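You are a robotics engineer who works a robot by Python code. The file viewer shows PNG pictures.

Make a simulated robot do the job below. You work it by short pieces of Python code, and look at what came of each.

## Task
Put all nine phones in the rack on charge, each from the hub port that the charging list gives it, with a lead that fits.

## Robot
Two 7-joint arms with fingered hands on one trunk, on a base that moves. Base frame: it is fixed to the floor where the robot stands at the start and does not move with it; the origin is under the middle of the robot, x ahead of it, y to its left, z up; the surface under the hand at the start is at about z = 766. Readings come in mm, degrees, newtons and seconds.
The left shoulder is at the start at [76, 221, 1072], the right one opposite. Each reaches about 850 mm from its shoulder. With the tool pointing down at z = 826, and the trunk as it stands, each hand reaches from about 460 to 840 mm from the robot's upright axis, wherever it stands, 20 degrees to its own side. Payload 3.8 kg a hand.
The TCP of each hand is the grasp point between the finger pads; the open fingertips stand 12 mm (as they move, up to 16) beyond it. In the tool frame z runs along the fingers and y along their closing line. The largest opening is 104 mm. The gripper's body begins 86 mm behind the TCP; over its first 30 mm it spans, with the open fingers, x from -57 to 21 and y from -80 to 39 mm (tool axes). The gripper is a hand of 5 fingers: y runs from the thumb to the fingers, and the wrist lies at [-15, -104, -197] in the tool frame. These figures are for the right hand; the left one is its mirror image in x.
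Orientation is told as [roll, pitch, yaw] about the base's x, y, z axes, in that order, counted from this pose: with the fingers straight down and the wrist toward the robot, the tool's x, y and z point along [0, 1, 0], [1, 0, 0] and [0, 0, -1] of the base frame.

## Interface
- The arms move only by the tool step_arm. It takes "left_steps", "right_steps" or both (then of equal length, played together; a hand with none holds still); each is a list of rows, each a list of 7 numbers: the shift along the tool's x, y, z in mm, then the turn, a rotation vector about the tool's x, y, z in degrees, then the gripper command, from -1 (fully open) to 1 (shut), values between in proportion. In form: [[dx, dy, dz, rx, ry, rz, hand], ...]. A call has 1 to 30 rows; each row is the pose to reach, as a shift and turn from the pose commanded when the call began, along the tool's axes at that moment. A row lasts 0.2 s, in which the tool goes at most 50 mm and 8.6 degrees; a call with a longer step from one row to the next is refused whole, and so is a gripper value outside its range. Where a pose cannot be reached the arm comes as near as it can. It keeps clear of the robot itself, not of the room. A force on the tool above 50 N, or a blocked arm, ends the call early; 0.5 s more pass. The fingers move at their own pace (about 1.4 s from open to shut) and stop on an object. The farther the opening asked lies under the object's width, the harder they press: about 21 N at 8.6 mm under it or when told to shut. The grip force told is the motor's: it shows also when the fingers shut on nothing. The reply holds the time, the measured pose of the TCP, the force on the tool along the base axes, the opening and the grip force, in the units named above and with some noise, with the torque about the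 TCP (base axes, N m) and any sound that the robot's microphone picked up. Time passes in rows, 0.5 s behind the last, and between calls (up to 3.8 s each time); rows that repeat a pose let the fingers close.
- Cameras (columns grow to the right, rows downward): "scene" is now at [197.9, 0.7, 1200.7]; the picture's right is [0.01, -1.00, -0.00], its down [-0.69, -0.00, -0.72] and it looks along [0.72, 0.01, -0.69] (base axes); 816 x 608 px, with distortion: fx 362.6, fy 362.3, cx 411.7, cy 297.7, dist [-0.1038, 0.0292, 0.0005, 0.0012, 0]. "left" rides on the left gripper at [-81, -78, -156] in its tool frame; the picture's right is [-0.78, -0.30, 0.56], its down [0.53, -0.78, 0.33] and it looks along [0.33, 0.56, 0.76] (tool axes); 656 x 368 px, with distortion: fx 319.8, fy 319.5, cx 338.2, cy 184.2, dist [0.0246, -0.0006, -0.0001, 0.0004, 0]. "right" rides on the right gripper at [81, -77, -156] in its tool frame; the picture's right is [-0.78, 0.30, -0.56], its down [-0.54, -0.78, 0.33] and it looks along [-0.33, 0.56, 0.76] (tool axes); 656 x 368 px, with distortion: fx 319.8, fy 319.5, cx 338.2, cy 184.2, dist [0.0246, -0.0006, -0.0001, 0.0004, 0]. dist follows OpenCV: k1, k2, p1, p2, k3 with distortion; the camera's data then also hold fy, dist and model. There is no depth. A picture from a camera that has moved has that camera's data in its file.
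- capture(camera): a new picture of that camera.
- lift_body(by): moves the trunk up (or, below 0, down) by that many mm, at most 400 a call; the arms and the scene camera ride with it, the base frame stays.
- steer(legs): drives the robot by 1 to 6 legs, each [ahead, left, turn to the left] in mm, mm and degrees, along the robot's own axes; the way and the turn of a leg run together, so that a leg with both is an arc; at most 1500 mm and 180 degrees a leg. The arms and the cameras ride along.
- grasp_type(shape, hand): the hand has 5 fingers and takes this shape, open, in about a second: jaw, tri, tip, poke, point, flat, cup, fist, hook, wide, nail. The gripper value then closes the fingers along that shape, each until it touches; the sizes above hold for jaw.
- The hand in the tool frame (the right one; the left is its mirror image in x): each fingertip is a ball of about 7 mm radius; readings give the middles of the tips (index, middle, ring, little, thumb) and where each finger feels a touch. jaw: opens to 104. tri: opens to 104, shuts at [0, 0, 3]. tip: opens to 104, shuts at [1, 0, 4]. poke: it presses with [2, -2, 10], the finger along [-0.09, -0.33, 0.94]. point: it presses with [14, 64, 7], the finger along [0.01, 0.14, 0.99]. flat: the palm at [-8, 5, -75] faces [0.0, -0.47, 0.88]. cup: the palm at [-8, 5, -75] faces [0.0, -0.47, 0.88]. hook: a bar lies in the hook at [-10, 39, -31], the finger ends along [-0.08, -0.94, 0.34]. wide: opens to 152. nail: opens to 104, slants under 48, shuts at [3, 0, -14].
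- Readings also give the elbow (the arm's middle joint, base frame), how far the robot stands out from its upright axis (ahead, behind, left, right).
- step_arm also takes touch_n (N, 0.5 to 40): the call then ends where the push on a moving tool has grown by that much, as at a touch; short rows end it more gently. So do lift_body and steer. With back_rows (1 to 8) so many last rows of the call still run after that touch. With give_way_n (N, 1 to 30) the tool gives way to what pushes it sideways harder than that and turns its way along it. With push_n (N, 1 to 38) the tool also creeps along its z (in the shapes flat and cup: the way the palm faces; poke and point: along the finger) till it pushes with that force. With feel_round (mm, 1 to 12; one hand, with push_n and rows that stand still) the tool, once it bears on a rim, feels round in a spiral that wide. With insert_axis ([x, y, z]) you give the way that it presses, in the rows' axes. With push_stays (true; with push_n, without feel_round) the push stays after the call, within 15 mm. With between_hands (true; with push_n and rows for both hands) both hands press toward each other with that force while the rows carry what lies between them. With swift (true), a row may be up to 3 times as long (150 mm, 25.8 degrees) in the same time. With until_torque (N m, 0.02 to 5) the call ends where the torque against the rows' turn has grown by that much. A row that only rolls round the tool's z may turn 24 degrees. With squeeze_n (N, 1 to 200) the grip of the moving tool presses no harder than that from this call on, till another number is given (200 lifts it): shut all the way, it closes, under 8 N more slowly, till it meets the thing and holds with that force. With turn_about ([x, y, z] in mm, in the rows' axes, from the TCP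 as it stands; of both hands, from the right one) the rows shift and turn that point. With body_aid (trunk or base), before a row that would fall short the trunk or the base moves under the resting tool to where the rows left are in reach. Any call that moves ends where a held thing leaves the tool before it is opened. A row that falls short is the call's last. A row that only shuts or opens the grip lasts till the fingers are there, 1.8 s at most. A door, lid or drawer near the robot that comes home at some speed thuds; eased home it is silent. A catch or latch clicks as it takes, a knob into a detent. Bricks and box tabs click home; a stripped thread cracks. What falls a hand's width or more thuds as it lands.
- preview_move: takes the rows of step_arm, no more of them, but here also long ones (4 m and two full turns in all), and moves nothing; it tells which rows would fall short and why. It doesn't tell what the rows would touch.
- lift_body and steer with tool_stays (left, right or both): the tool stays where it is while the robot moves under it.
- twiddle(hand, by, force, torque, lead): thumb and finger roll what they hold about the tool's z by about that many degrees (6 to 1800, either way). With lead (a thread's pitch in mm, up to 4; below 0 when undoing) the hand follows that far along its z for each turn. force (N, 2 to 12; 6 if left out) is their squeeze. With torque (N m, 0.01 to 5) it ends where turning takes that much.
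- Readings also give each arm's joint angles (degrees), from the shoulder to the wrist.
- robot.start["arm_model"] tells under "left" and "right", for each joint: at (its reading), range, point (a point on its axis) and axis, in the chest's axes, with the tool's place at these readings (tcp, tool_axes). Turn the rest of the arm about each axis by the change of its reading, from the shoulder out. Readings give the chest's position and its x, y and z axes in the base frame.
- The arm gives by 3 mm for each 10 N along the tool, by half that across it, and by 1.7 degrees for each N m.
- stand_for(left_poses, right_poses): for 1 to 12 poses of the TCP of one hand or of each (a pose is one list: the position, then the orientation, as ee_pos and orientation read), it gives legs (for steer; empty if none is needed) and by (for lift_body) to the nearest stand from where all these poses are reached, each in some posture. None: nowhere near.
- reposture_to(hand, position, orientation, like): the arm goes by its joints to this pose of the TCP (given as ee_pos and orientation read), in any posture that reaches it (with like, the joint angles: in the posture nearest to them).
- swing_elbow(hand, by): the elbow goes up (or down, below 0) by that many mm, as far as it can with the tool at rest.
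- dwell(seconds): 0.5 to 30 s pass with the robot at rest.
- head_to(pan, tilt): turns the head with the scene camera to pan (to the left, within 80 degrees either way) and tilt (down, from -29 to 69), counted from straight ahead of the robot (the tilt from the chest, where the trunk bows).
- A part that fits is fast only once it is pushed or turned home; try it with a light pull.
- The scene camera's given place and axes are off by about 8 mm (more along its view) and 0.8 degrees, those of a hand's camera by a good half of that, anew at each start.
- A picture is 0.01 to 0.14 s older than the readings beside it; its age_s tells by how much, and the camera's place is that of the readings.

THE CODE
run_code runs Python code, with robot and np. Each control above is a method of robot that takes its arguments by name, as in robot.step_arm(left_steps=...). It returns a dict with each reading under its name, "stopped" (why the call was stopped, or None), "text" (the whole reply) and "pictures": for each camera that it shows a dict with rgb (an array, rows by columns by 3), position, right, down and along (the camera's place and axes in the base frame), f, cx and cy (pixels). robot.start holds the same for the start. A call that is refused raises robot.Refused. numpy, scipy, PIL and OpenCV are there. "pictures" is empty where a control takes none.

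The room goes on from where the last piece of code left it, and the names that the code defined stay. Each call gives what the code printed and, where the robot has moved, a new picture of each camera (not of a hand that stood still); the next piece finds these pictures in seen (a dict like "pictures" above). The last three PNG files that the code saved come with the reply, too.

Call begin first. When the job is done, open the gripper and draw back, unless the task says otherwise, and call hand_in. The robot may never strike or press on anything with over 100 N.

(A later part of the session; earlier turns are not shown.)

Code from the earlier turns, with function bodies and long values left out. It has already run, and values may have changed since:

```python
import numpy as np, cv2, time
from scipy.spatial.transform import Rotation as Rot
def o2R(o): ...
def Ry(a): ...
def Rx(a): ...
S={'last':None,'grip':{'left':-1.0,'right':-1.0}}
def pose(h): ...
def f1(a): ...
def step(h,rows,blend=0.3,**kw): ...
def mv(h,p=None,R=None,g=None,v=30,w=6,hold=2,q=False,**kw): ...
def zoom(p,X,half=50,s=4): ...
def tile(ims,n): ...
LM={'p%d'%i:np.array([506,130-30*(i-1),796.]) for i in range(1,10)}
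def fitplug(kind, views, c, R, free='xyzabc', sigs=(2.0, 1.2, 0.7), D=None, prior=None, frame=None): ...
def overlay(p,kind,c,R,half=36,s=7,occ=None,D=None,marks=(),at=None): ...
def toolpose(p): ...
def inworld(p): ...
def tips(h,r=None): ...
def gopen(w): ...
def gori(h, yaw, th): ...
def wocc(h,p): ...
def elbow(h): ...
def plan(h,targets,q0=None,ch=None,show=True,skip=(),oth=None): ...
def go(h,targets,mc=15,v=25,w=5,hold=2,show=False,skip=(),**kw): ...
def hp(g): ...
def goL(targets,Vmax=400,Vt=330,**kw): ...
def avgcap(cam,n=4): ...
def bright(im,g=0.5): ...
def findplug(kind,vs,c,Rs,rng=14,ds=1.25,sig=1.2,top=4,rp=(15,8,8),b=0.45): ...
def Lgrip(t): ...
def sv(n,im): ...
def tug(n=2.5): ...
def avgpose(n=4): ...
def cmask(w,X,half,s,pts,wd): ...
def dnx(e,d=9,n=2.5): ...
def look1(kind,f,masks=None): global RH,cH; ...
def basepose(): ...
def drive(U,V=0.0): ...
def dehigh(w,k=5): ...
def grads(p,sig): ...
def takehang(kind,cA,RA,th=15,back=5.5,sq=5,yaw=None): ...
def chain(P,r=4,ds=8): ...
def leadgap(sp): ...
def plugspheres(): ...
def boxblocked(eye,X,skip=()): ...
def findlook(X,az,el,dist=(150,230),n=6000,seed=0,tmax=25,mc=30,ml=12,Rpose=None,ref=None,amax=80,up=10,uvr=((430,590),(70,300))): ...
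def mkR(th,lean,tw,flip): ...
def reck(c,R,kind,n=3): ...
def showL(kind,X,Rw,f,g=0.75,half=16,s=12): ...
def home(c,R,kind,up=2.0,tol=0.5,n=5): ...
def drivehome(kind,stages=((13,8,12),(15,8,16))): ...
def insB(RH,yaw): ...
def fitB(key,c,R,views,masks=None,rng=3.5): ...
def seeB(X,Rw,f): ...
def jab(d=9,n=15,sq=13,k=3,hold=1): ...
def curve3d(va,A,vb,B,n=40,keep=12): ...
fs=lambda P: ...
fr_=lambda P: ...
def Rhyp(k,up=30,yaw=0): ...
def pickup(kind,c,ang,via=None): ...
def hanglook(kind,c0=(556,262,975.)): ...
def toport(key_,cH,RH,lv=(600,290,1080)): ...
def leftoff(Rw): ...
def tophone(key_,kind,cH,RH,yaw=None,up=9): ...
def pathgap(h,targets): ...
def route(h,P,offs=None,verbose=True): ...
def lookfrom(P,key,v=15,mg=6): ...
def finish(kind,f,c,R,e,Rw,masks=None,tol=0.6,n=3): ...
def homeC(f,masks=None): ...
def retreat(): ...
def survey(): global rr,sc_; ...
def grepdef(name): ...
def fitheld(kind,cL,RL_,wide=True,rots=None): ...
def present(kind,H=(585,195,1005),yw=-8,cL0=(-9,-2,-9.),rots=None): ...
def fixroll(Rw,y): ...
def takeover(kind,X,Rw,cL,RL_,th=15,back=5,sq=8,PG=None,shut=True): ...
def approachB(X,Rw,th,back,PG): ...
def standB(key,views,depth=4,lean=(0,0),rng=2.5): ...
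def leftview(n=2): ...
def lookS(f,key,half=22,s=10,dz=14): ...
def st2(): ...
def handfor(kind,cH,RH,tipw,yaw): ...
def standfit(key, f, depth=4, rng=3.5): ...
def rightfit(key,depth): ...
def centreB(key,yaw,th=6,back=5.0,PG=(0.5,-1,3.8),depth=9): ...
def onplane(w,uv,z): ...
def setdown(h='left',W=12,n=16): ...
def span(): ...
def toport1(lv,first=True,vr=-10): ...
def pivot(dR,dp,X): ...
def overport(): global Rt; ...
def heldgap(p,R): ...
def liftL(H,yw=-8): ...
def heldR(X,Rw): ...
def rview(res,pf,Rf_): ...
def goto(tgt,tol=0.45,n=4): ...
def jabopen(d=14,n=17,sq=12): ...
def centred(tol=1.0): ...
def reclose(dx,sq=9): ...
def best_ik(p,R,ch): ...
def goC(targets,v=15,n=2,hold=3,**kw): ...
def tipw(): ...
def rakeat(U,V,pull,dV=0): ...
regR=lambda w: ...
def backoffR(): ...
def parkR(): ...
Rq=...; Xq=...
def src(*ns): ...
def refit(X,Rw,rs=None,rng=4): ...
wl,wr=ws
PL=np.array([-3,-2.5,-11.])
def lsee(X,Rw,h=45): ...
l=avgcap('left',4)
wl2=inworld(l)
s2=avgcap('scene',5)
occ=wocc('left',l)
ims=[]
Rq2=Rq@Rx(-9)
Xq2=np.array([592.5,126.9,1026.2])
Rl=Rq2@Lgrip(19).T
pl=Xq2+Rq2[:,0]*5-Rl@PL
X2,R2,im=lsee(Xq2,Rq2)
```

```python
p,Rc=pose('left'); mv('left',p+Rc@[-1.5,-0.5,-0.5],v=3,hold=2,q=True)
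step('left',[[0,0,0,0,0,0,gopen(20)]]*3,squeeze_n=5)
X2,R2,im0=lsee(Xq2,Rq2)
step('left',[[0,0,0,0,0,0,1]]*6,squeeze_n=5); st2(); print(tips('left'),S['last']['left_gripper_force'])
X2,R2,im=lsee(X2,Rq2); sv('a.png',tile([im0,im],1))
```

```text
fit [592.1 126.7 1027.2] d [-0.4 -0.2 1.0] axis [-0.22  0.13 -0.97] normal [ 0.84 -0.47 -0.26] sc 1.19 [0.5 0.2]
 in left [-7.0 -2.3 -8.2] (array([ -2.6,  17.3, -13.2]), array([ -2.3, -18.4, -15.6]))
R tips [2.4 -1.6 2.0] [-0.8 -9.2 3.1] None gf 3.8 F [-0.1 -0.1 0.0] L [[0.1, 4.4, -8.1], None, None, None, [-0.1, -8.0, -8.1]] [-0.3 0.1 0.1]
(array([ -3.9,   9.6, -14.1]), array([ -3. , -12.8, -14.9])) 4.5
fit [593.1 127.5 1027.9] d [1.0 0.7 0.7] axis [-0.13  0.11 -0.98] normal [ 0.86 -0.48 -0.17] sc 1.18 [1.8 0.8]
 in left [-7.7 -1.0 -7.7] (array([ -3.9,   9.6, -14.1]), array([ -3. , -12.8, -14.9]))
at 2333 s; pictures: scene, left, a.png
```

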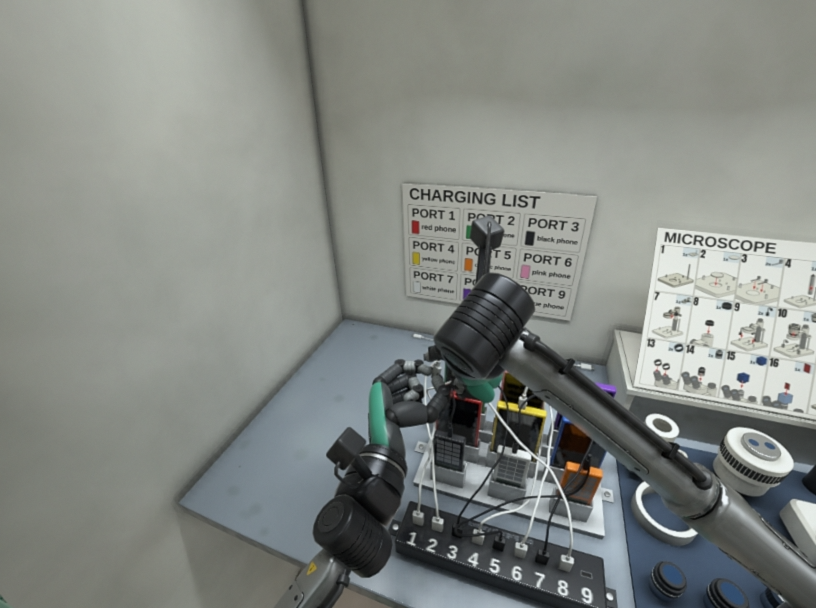

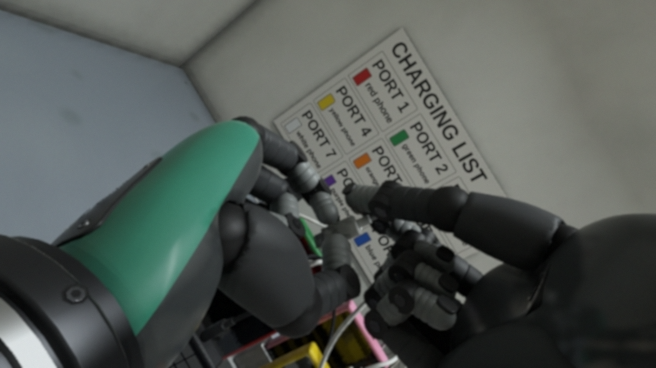

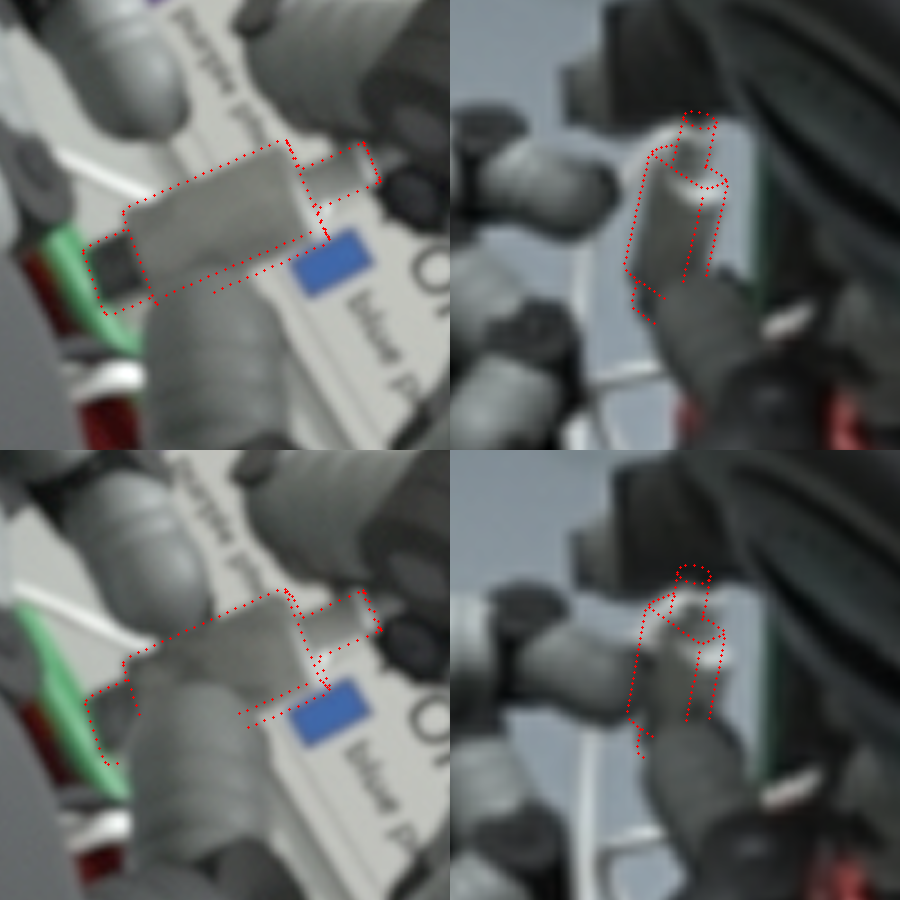

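```python
src('nip','hover','settle','liftL','letgo','unload','push','ownsearch','insR','tipof')
import inspect
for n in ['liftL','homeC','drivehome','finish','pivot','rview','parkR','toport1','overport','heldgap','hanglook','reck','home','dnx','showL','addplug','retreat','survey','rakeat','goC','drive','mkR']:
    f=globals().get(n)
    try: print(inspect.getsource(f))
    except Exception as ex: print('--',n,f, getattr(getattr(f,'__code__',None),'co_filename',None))
```

```text
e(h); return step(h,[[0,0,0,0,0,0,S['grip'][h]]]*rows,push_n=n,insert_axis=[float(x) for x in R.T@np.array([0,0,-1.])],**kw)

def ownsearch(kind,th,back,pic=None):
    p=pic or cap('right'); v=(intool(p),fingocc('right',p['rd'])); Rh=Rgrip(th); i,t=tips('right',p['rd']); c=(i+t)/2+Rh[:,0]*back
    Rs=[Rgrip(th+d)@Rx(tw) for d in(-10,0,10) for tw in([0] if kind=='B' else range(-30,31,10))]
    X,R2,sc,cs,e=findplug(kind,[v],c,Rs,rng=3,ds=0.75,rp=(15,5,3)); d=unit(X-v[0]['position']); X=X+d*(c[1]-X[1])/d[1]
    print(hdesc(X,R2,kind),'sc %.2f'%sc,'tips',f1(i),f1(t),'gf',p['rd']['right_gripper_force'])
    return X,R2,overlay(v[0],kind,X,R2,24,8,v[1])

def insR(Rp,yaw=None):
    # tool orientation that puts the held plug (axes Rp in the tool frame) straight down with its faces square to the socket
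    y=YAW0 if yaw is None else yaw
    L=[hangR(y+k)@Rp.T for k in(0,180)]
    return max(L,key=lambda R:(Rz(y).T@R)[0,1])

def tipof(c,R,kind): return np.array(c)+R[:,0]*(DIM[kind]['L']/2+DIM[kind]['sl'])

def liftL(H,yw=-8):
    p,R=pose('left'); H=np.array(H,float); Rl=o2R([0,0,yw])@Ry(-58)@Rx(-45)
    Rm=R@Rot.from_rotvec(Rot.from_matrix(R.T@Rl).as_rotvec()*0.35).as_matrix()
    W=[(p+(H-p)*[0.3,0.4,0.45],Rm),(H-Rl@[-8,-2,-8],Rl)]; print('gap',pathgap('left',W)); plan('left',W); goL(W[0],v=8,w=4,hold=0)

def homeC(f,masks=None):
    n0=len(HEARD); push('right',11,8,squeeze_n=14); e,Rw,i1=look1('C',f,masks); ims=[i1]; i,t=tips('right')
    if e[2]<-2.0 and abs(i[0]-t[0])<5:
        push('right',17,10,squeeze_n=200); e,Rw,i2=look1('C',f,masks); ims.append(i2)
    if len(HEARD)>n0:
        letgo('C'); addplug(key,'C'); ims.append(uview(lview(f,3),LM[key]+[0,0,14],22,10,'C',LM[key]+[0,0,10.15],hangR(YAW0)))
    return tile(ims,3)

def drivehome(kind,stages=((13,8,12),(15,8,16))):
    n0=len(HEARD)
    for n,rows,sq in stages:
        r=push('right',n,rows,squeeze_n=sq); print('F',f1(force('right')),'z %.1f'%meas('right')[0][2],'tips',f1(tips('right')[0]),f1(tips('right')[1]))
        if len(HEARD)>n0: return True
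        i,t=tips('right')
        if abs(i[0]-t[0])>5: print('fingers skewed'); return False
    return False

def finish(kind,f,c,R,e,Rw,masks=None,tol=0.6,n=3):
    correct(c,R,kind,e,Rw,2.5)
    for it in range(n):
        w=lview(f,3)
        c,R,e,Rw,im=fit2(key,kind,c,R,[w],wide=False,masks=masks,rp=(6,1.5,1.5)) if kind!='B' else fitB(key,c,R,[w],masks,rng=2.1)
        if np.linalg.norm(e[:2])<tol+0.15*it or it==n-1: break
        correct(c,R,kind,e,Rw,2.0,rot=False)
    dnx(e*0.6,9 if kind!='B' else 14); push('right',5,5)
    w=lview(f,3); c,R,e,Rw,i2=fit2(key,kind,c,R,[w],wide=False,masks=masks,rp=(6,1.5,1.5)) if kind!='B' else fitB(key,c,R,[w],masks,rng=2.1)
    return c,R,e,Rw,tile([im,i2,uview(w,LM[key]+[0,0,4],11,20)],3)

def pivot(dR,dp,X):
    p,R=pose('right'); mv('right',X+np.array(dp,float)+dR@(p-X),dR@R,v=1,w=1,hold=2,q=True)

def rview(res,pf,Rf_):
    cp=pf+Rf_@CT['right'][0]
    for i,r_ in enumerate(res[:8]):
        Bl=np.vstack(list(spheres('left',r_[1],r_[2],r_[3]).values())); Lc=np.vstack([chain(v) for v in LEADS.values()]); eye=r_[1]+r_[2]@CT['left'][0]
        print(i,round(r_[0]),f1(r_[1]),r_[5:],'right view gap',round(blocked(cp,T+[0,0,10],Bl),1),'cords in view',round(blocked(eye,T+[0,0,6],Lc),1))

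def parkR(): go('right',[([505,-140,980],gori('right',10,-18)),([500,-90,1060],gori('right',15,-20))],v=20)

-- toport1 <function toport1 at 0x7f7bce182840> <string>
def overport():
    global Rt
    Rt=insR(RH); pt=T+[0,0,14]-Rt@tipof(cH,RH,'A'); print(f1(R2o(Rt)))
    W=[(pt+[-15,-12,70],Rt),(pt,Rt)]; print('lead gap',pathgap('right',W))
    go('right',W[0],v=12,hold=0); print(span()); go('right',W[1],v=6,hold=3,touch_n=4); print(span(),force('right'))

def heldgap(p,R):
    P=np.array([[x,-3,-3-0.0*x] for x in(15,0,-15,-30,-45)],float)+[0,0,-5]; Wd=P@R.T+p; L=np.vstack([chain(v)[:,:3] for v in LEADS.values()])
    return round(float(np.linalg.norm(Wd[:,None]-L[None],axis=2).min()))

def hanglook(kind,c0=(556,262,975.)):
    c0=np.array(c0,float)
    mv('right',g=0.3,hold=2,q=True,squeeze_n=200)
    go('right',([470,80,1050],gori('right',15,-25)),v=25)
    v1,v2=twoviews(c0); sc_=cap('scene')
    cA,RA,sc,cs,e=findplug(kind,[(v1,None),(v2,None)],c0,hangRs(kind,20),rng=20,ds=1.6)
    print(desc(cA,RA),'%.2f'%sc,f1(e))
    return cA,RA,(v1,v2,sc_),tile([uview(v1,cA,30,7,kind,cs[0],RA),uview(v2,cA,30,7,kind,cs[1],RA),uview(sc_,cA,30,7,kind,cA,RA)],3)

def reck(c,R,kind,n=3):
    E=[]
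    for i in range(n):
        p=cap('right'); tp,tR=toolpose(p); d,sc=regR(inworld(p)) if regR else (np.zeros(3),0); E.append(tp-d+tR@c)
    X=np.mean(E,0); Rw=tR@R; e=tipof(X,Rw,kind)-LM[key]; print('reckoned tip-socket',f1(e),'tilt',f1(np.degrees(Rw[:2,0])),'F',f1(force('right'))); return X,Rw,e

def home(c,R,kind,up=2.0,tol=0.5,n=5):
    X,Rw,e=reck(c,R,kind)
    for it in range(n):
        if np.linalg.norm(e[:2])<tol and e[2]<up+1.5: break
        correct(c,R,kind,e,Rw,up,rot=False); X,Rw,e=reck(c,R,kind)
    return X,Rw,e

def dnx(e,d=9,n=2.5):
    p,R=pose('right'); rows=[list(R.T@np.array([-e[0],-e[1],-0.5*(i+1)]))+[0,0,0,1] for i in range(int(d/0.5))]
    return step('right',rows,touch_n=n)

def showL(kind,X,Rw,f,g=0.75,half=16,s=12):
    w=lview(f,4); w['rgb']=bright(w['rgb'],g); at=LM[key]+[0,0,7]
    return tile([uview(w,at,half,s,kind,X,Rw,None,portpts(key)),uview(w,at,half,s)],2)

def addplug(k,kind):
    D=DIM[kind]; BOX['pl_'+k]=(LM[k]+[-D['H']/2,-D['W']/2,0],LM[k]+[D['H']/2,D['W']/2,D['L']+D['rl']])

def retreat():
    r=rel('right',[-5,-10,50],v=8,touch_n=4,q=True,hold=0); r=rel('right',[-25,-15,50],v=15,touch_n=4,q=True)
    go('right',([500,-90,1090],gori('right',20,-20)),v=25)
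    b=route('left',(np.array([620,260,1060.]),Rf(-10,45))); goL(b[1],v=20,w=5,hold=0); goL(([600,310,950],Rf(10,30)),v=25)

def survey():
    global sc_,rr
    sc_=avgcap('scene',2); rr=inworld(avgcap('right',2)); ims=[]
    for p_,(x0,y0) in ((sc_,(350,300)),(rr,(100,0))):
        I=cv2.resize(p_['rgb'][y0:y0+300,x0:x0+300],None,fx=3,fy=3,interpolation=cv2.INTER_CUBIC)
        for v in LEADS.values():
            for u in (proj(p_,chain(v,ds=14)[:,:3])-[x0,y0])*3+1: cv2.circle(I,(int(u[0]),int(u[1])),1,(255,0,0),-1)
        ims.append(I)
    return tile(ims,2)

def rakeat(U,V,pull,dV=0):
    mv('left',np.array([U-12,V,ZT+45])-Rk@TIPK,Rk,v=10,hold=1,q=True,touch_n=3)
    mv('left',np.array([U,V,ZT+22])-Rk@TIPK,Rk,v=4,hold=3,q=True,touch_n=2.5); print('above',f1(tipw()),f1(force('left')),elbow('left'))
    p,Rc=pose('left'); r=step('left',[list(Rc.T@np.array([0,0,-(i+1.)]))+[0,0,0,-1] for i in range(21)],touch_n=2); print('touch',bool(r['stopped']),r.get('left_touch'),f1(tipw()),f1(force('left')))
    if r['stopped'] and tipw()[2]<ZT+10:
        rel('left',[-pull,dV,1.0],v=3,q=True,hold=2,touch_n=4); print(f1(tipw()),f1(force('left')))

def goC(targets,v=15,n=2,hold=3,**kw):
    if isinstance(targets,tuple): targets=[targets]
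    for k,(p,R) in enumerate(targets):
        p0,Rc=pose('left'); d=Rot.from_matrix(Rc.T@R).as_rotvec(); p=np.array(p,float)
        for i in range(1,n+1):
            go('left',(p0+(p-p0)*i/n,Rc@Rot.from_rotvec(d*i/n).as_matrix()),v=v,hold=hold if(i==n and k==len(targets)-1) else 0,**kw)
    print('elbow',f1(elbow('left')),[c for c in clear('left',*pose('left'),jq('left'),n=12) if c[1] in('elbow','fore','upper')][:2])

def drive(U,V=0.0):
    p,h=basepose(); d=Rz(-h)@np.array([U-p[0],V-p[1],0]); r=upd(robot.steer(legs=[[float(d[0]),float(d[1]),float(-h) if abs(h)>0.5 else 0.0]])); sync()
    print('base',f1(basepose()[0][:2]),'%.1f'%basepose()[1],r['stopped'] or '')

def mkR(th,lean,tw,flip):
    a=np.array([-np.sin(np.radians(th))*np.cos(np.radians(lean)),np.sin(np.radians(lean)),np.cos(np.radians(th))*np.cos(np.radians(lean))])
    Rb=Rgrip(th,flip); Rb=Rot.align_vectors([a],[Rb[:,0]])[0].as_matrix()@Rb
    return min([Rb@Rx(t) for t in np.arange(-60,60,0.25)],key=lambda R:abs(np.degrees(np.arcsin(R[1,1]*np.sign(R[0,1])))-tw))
at 2333 s; pictures: none, as the robot has not moved
```

```python
src('nip','hover','settle','letgo','unload','push')
```

```text
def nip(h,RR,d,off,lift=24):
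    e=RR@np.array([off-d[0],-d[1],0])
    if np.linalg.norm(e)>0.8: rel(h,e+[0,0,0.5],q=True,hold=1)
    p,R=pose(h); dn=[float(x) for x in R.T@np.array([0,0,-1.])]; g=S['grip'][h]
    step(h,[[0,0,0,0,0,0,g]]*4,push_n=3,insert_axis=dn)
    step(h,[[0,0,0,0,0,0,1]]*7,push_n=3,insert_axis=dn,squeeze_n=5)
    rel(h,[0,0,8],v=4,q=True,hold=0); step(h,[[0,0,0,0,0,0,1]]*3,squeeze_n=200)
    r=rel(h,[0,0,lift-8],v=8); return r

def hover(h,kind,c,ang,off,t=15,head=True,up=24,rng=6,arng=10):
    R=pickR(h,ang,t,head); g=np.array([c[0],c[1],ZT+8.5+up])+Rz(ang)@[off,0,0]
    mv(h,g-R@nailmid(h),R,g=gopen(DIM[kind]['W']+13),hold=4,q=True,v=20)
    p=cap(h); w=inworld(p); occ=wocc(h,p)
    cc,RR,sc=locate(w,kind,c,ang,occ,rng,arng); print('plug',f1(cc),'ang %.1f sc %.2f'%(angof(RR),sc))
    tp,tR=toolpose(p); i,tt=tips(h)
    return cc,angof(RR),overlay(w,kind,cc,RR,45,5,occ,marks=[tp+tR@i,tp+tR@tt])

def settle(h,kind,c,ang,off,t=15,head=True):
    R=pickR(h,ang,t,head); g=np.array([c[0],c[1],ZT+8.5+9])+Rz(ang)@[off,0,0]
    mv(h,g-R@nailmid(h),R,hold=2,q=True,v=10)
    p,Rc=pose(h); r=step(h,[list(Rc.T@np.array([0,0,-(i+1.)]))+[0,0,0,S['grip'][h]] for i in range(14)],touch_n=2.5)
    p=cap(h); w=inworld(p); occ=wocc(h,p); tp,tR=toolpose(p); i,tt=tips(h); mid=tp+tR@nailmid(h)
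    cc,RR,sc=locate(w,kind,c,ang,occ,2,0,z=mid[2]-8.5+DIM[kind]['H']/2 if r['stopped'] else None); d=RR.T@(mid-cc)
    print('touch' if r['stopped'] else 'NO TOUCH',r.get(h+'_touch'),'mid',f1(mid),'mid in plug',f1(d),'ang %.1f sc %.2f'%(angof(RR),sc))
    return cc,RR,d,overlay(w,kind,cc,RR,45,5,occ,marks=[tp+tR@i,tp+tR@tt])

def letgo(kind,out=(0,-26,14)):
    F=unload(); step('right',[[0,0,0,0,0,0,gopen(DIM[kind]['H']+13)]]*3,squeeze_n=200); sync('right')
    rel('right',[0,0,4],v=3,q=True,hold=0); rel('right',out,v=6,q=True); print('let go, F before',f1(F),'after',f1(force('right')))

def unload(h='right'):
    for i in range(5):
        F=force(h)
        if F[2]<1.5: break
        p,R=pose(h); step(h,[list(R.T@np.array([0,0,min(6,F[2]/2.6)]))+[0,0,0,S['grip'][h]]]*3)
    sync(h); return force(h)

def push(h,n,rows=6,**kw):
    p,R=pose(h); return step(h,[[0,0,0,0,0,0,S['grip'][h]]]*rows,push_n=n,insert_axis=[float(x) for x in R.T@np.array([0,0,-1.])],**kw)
at 2333 s; pictures: none, as the robot has not moved
```

```python
step('left',[[0,0,0,0,0,0,1]]*3,squeeze_n=200); st2(); print(tips('left'),S['last']['left_gripper_force'])
l=avgcap('left',2); r=avgcap('right',2)
sv('a.png',tile([cv2.resize(bright(l['rgb'],0.6)[100:368,250:560],None,fx=3,fy=3,interpolation=cv2.INTER_CUBIC),cv2.resize(bright(r['rgb'],0.7)[60:328,230:540],None,fx=3,fy=3,interpolation=cv2.INTER_CUBIC)],2))
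print(pose('right'), S['last']['right_fingertips'])
```

```text
R tips [2.4 -1.6 2.0] [-0.8 -9.2 3.1] None gf 4.0 F [-0.3 -0.2 -0.2] L [[-0.1, 4.0, -7.2], None, None, None, [1.6, -8.2, -6.5]] [0.1 -0.2 -0.3]
(array([ -4.3,   9.9, -12.7]), array([ -3. , -12.8, -14.9])) 20.8
(array([ 607.84,  129.19, 1039.76]), array([[ 0.77,  0.51,  0.38],
       [ 0.09, -0.68,  0.73],
       [ 0.63, -0.52, -0.57]])) [[2.4, -1.6, 2.0], [-9.5, -2.4, -54.9], [-25.0, -5.1, -61.9], [-36.8, -7.1, -67.4], [-0.8, -9.2, 3.1]]
at 2334 s; pictures: scene, a.png
```

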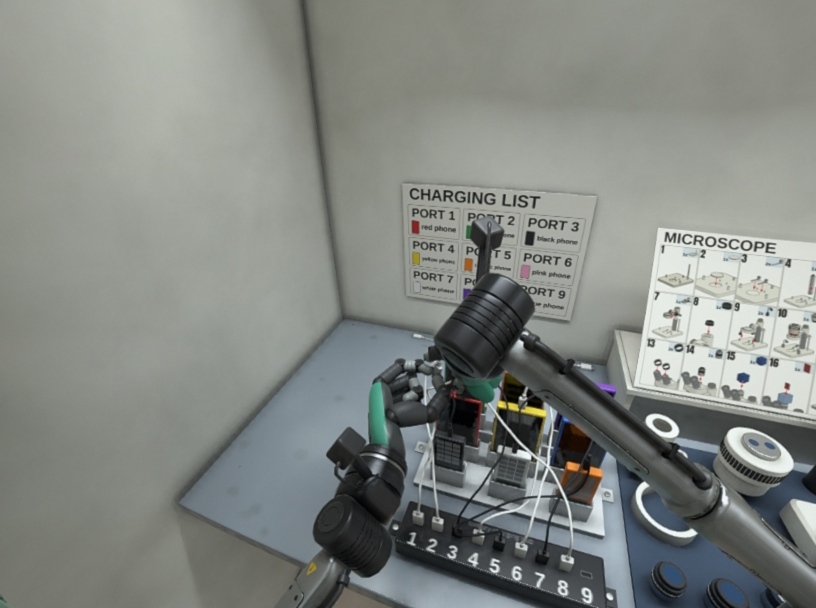

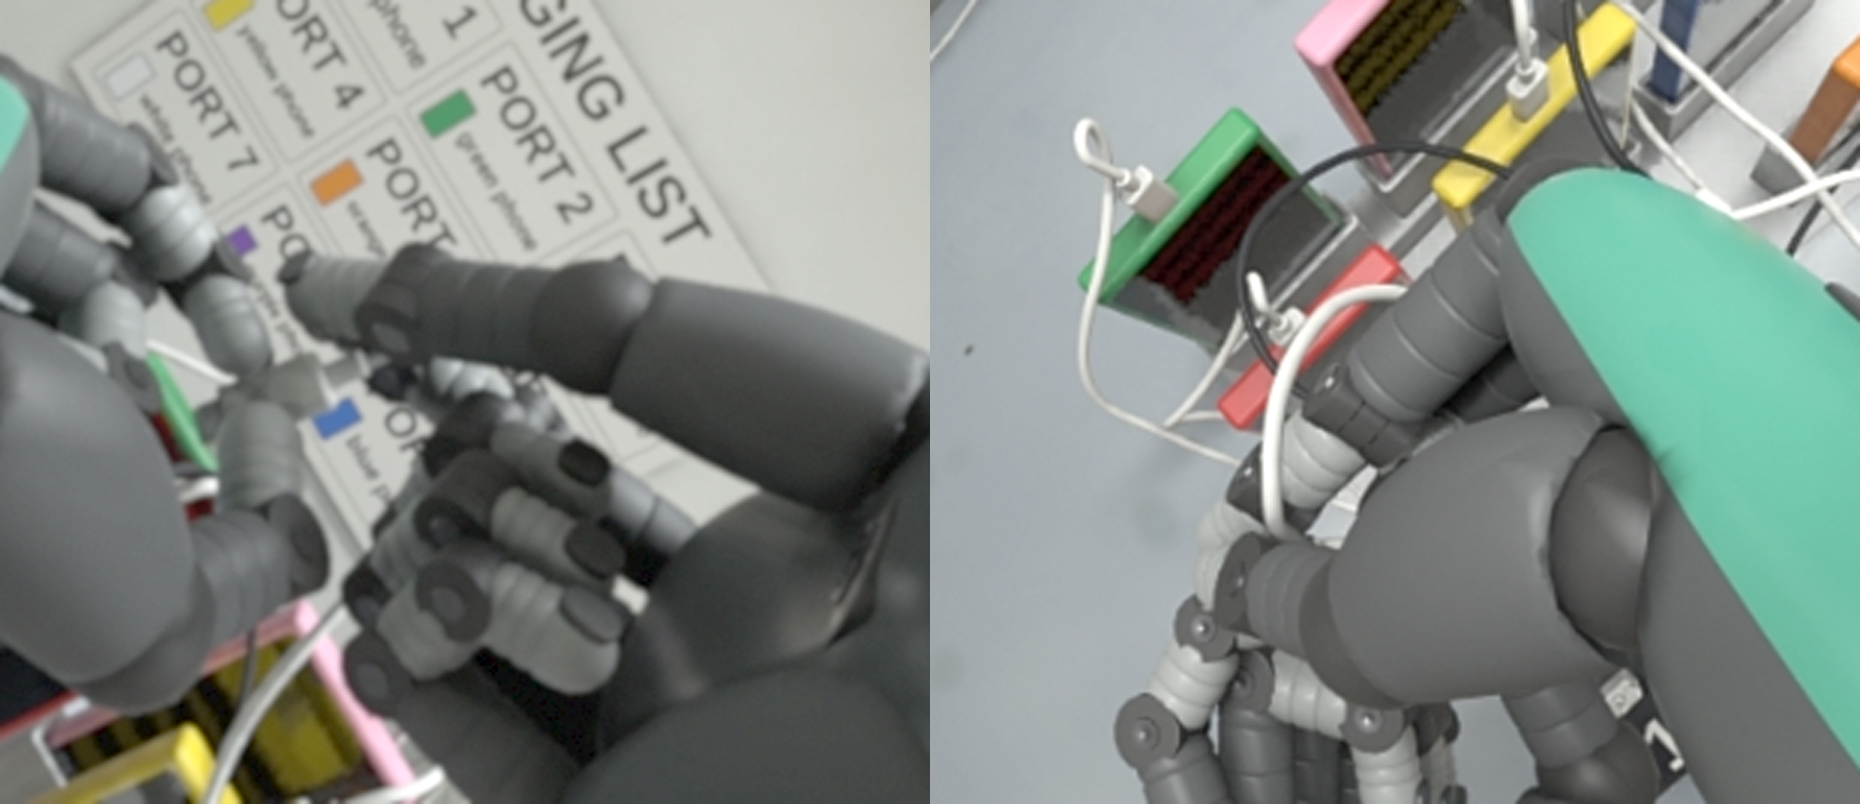

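```python
for w_ in (10,20,30): step('right',[[0,0,0,0,0,0,gopen(w_)]]*2,squeeze_n=200)
st2()
p,R=pose('right')
W=[(p+R@[2,-3,-22],R),(p+R@[-2,0,-45],R)]
plan('right',W)
go('right',W[0],v=4,hold=2,touch_n=3,skip=('index','thumb'),mc=5); st2()
def two():
    l=avgcap('left',2); r=avgcap('right',2)
    return tile([cv2.resize(bright(l['rgb'],0.6)[100:368,250:560],None,fx=2.5,fy=2.5,interpolation=cv2.INTER_CUBIC),cv2.resize(bright(r['rgb'],0.7)[60:328,230:540],None,fx=2.5,fy=2.5,interpolation=cv2.INTER_CUBIC)],2)
sv('a.png',two())
```

```text
R tips [0.3 20.7 3.3] [-0.3 -22.0 3.9] None gf 0.1 F [0.1 0.1 0.2] L [[0.8, 3.9, -6.3], None, None, None, [0.9, -8.1, -6.7]] [-0.1 0.1 -0.1]
[598.8 115.7 1054.4] q [  61    8  -58  107   25 -101  149] e0/0 el [ 389 -237 1051] index-o.thumb:33 index-pl_red:101 index-pl_yellow:113 
[588.6 96.6 1063.4] q [  61   10  -56  112   26 -103  148] e0/0 el [ 387 -252 1050] index-o.thumb:43 index-pl_red:117 index-pl_yellow:119 
R tips [0.1 21.6 4.4] [-0.3 -22.0 3.9] None gf 0.2 F [-0.1 -0.8 0.0] L [[-1.2, 4.1, -7.0], None, None, None, [-1.2, -7.9, -7.2]] [0.2 -0.0 0.1]
at 2340 s; pictures: scene, right, a.png
```

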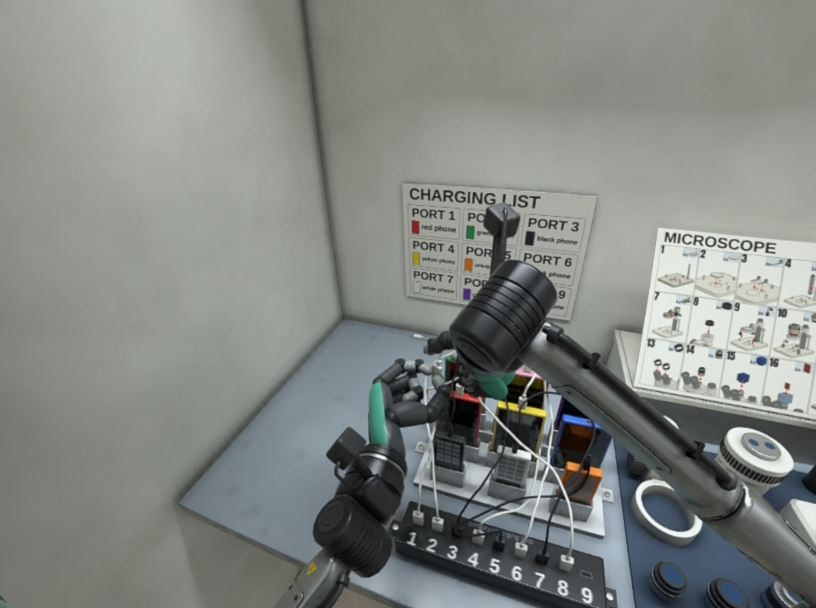

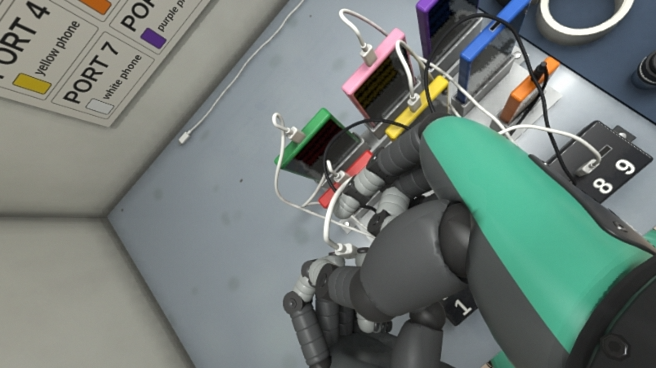

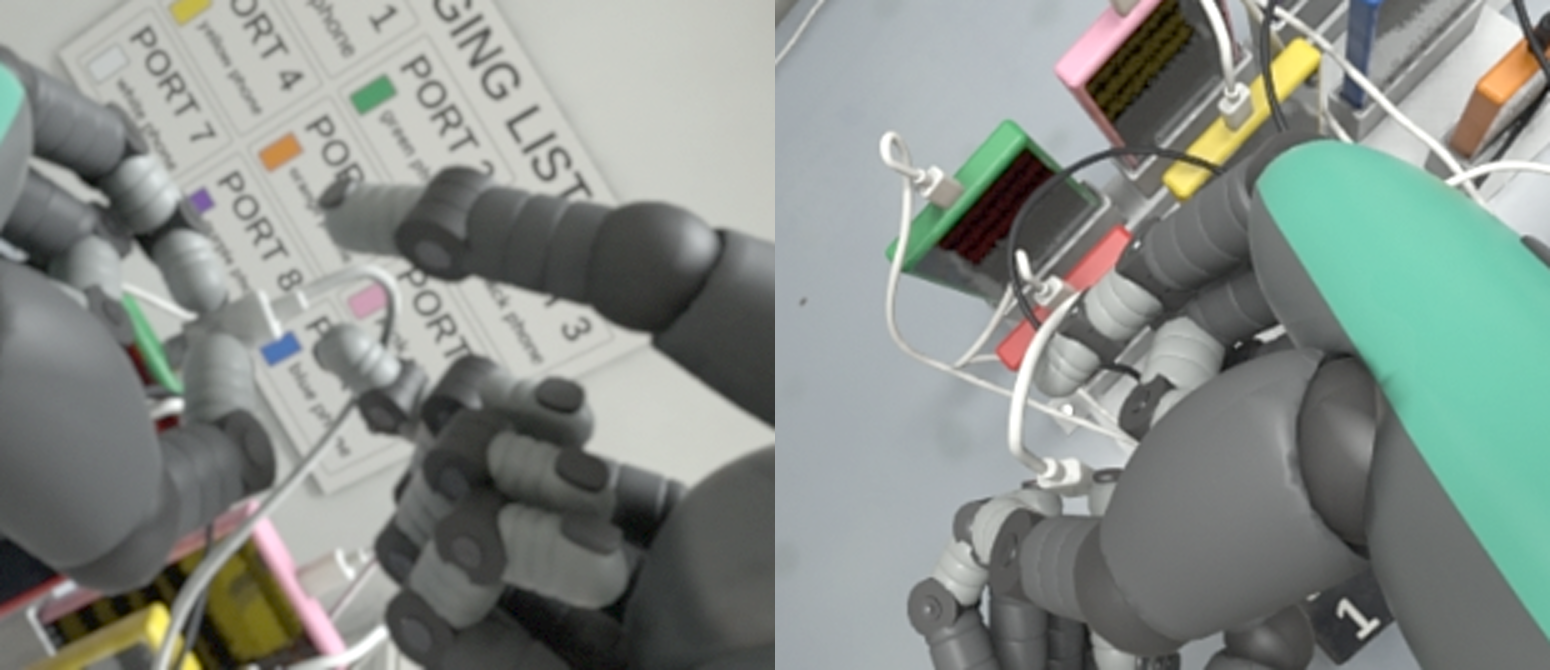

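```python
p,R=pose('right')
go('right',(p+R@[-3,-3,-30],R),v=4,hold=2,touch_n=2.5,skip=('index','thumb'),mc=5); st2()
sv('a.png',two())
```

```text
R tips [0.1 21.6 4.4] [-0.3 -22.0 3.9] None gf 0.0 F [0.4 0.1 0.2] L [[-0.2, 4.2, -7.1], None, None, None, [0.0, -7.9, -6.6]] [0.6 -0.1 0.1]
at 2342 s; pictures: scene, right, a.png
```

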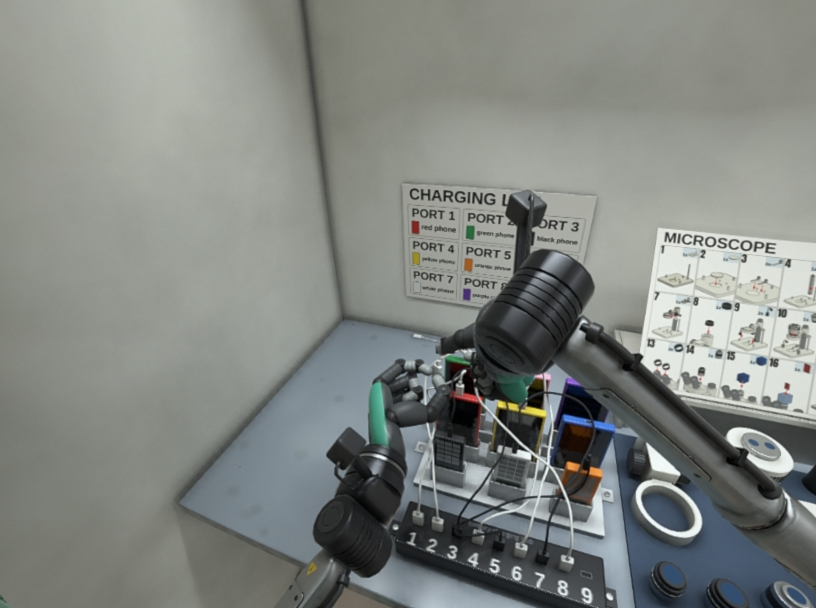

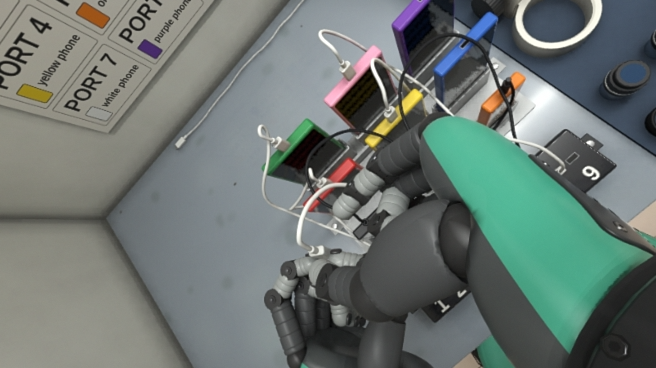

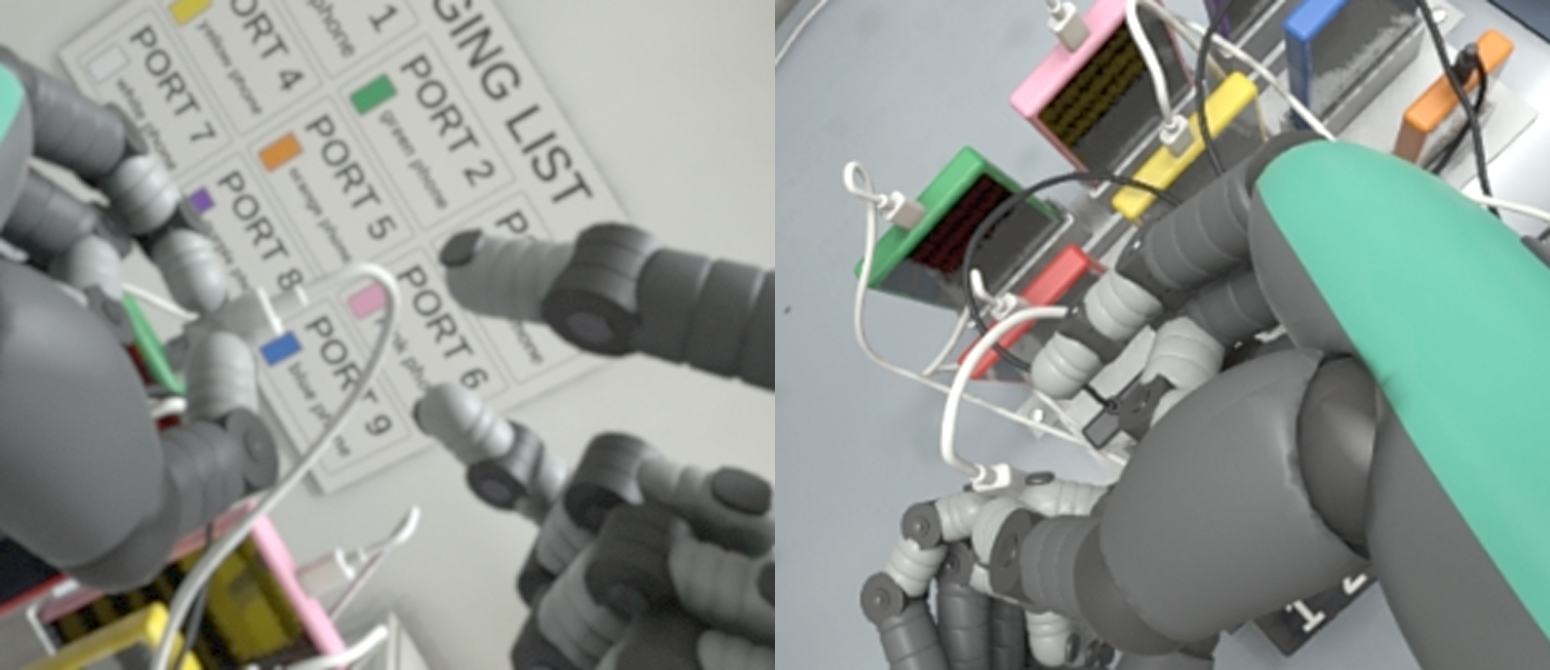

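```python
p,R=pose('right')
go('right',([525,10,1100],gori('right',25,-25)),v=12); 
H=np.array([590,170,1040.]); Rl=o2R([0,0,-8])@Ry(-58)@Rx(-45)
print(np.degrees(Rot.from_matrix(pose('left')[1].T@Rl).as_rotvec()))
plan('left',[(H-Rl@[-8,-2,-8],Rl)])
tail=LM['p8']+[0,0,30]
print(np.linalg.norm(Xq2+[3,-2,18]-tail), np.linalg.norm(H+Rl@Lgrip(17)@[-18,0,0]-tail), Rl@Lgrip(17))
goL((H-Rl@[-8,-2,-8],Rl),v=5,w=3,touch_n=3); st2()
sv('a.png',two())
```

```text
[18.73 24.26 25.23]
[597.1 169.7 1031.0] q [ -5  60 -14 133 -21 -29 132] e0/0 el [ 138  469 1047] elbow-wallL:-17 upper-wallL:21 fore-wallL:24 
314.2465056668547 341.20397109034536 [[-0.11  0.78  0.61]
 [ 0.7   0.5  -0.51]
 [-0.7   0.37 -0.61]]
R tips [0.1 21.6 4.4] [-0.3 -22.0 3.9] None gf 0.2 F [0.0 -0.1 -0.2] L [[-1.3, 3.3, -6.6], None, None, None, [-2.8, -2.3, -13.7]] [0.3 -0.2 0.1]
at 2354 s; pictures: scene, right, left, a.png
```

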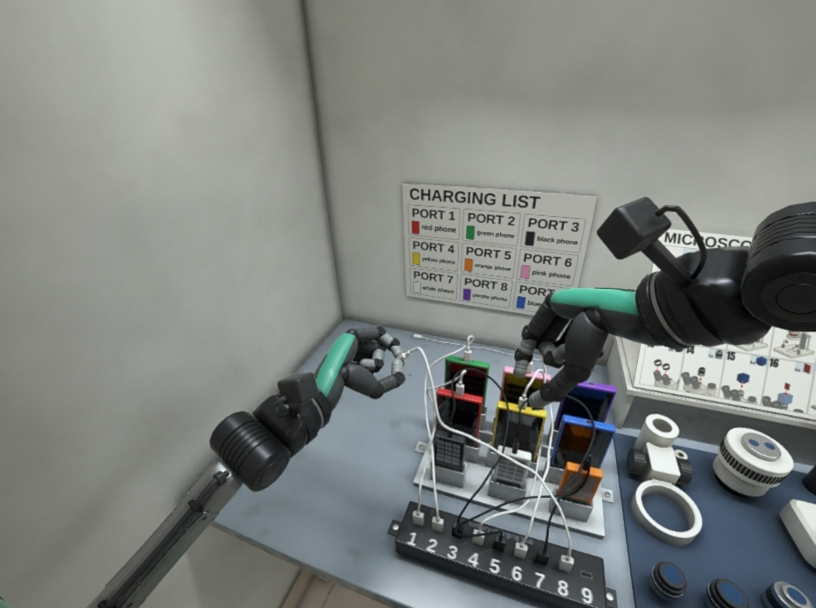

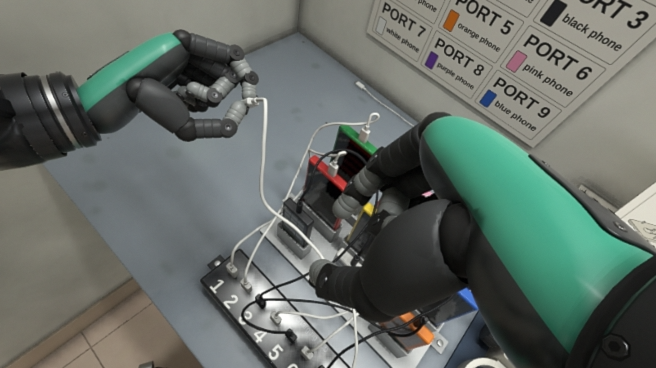

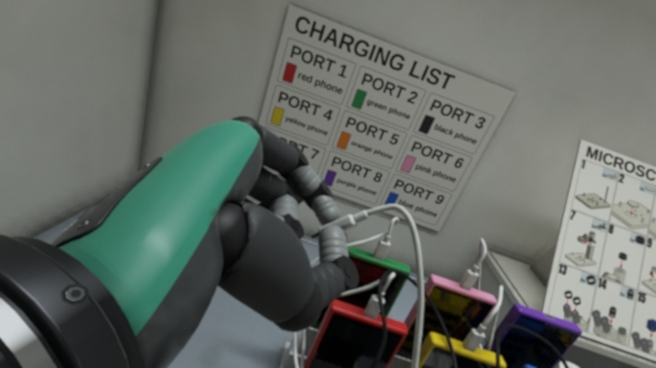

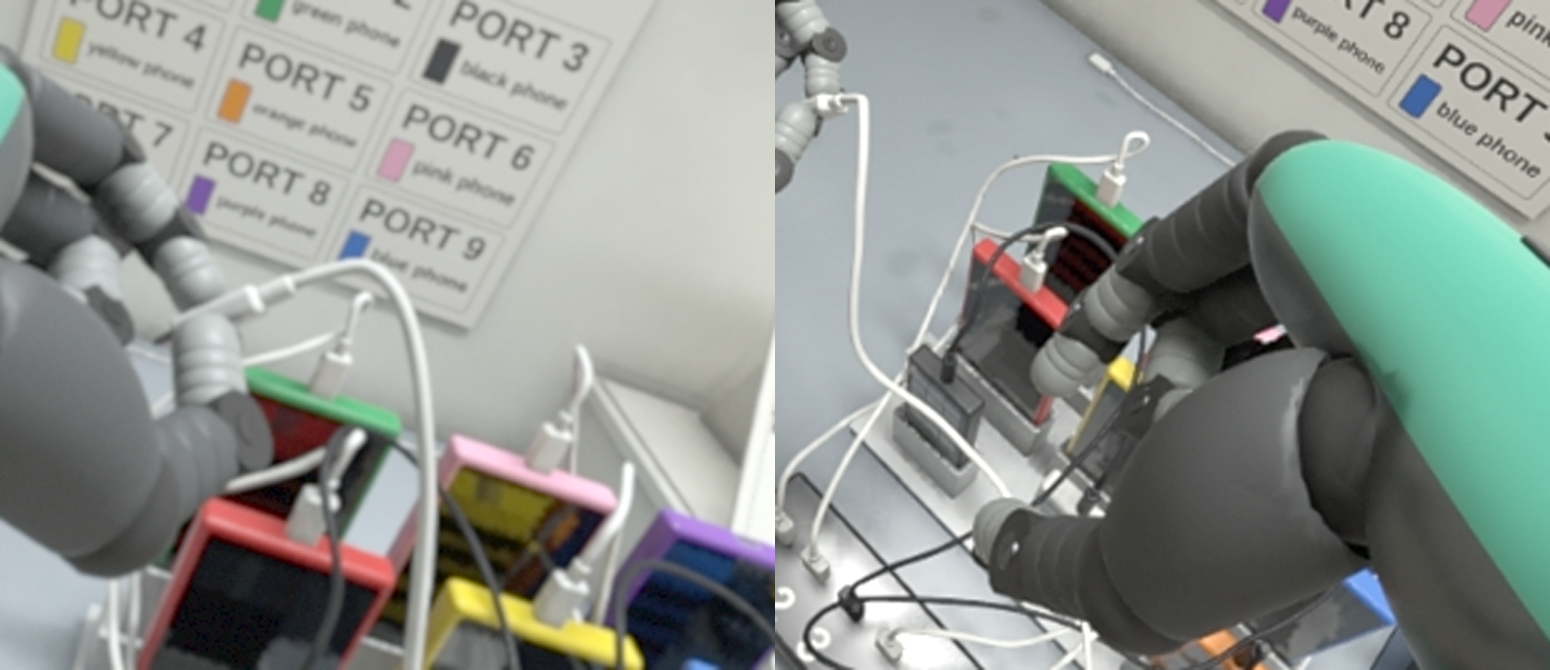

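```python
print(elbow('left'),tips('left'),S['last']['left_gripper_force'])
l=avgcap('left',4); l['rgb']=bright(l['rgb'],0.6); wl=inworld(l); r=avgcap('right',4); wr=inworld(r); s=avgcap('scene',4)
tp,tR=toolpose(l); c0=tp+tR@[-8,-1,-9]
occ=np.vstack([wocc('left',l),wocc('right',r)])
Rs=[tR@Lgrip(t)@Rx(a) for t in (5,20,35) for a in range(0,180,20)]
X,Rw,sc,cs,e=findplug('C',[(wl,occ),(wr,occ),(s,occ)],c0,Rs,rng=5,ds=0.8,top=4,rp=(12,8,6))
print(f1(tR.T@(X-tp)),tR.T@Rw,sc,e)
sv('a.png',tile([overlay(wl,'C',cs[0],Rw,36,7,occ),overlay(wr,'C',cs[1],Rw,21,12,occ),overlay(s,'C',cs[2],Rw,21,12,occ),zoom(wl,cs[0],36,7),zoom(wr,cs[1],21,12),zoom(s,cs[2],21,12)],3))
```

```text
[ 98.52 363.13 947.2 ] (array([ -4.3,   7.8, -12.1]), array([ -3.3,  -7.3, -16.6])) 21.2
[-9.7 -1.4 -13.5] [[ 0.99  0.01  0.16]
 [ 0.14  0.41 -0.9 ]
 [-0.07  0.91  0.41]] 1.1500349660325242 [1.6016400533477213, 1.8334158080137368, 0.975086761440486]
at 2354 s; pictures: a.png
```

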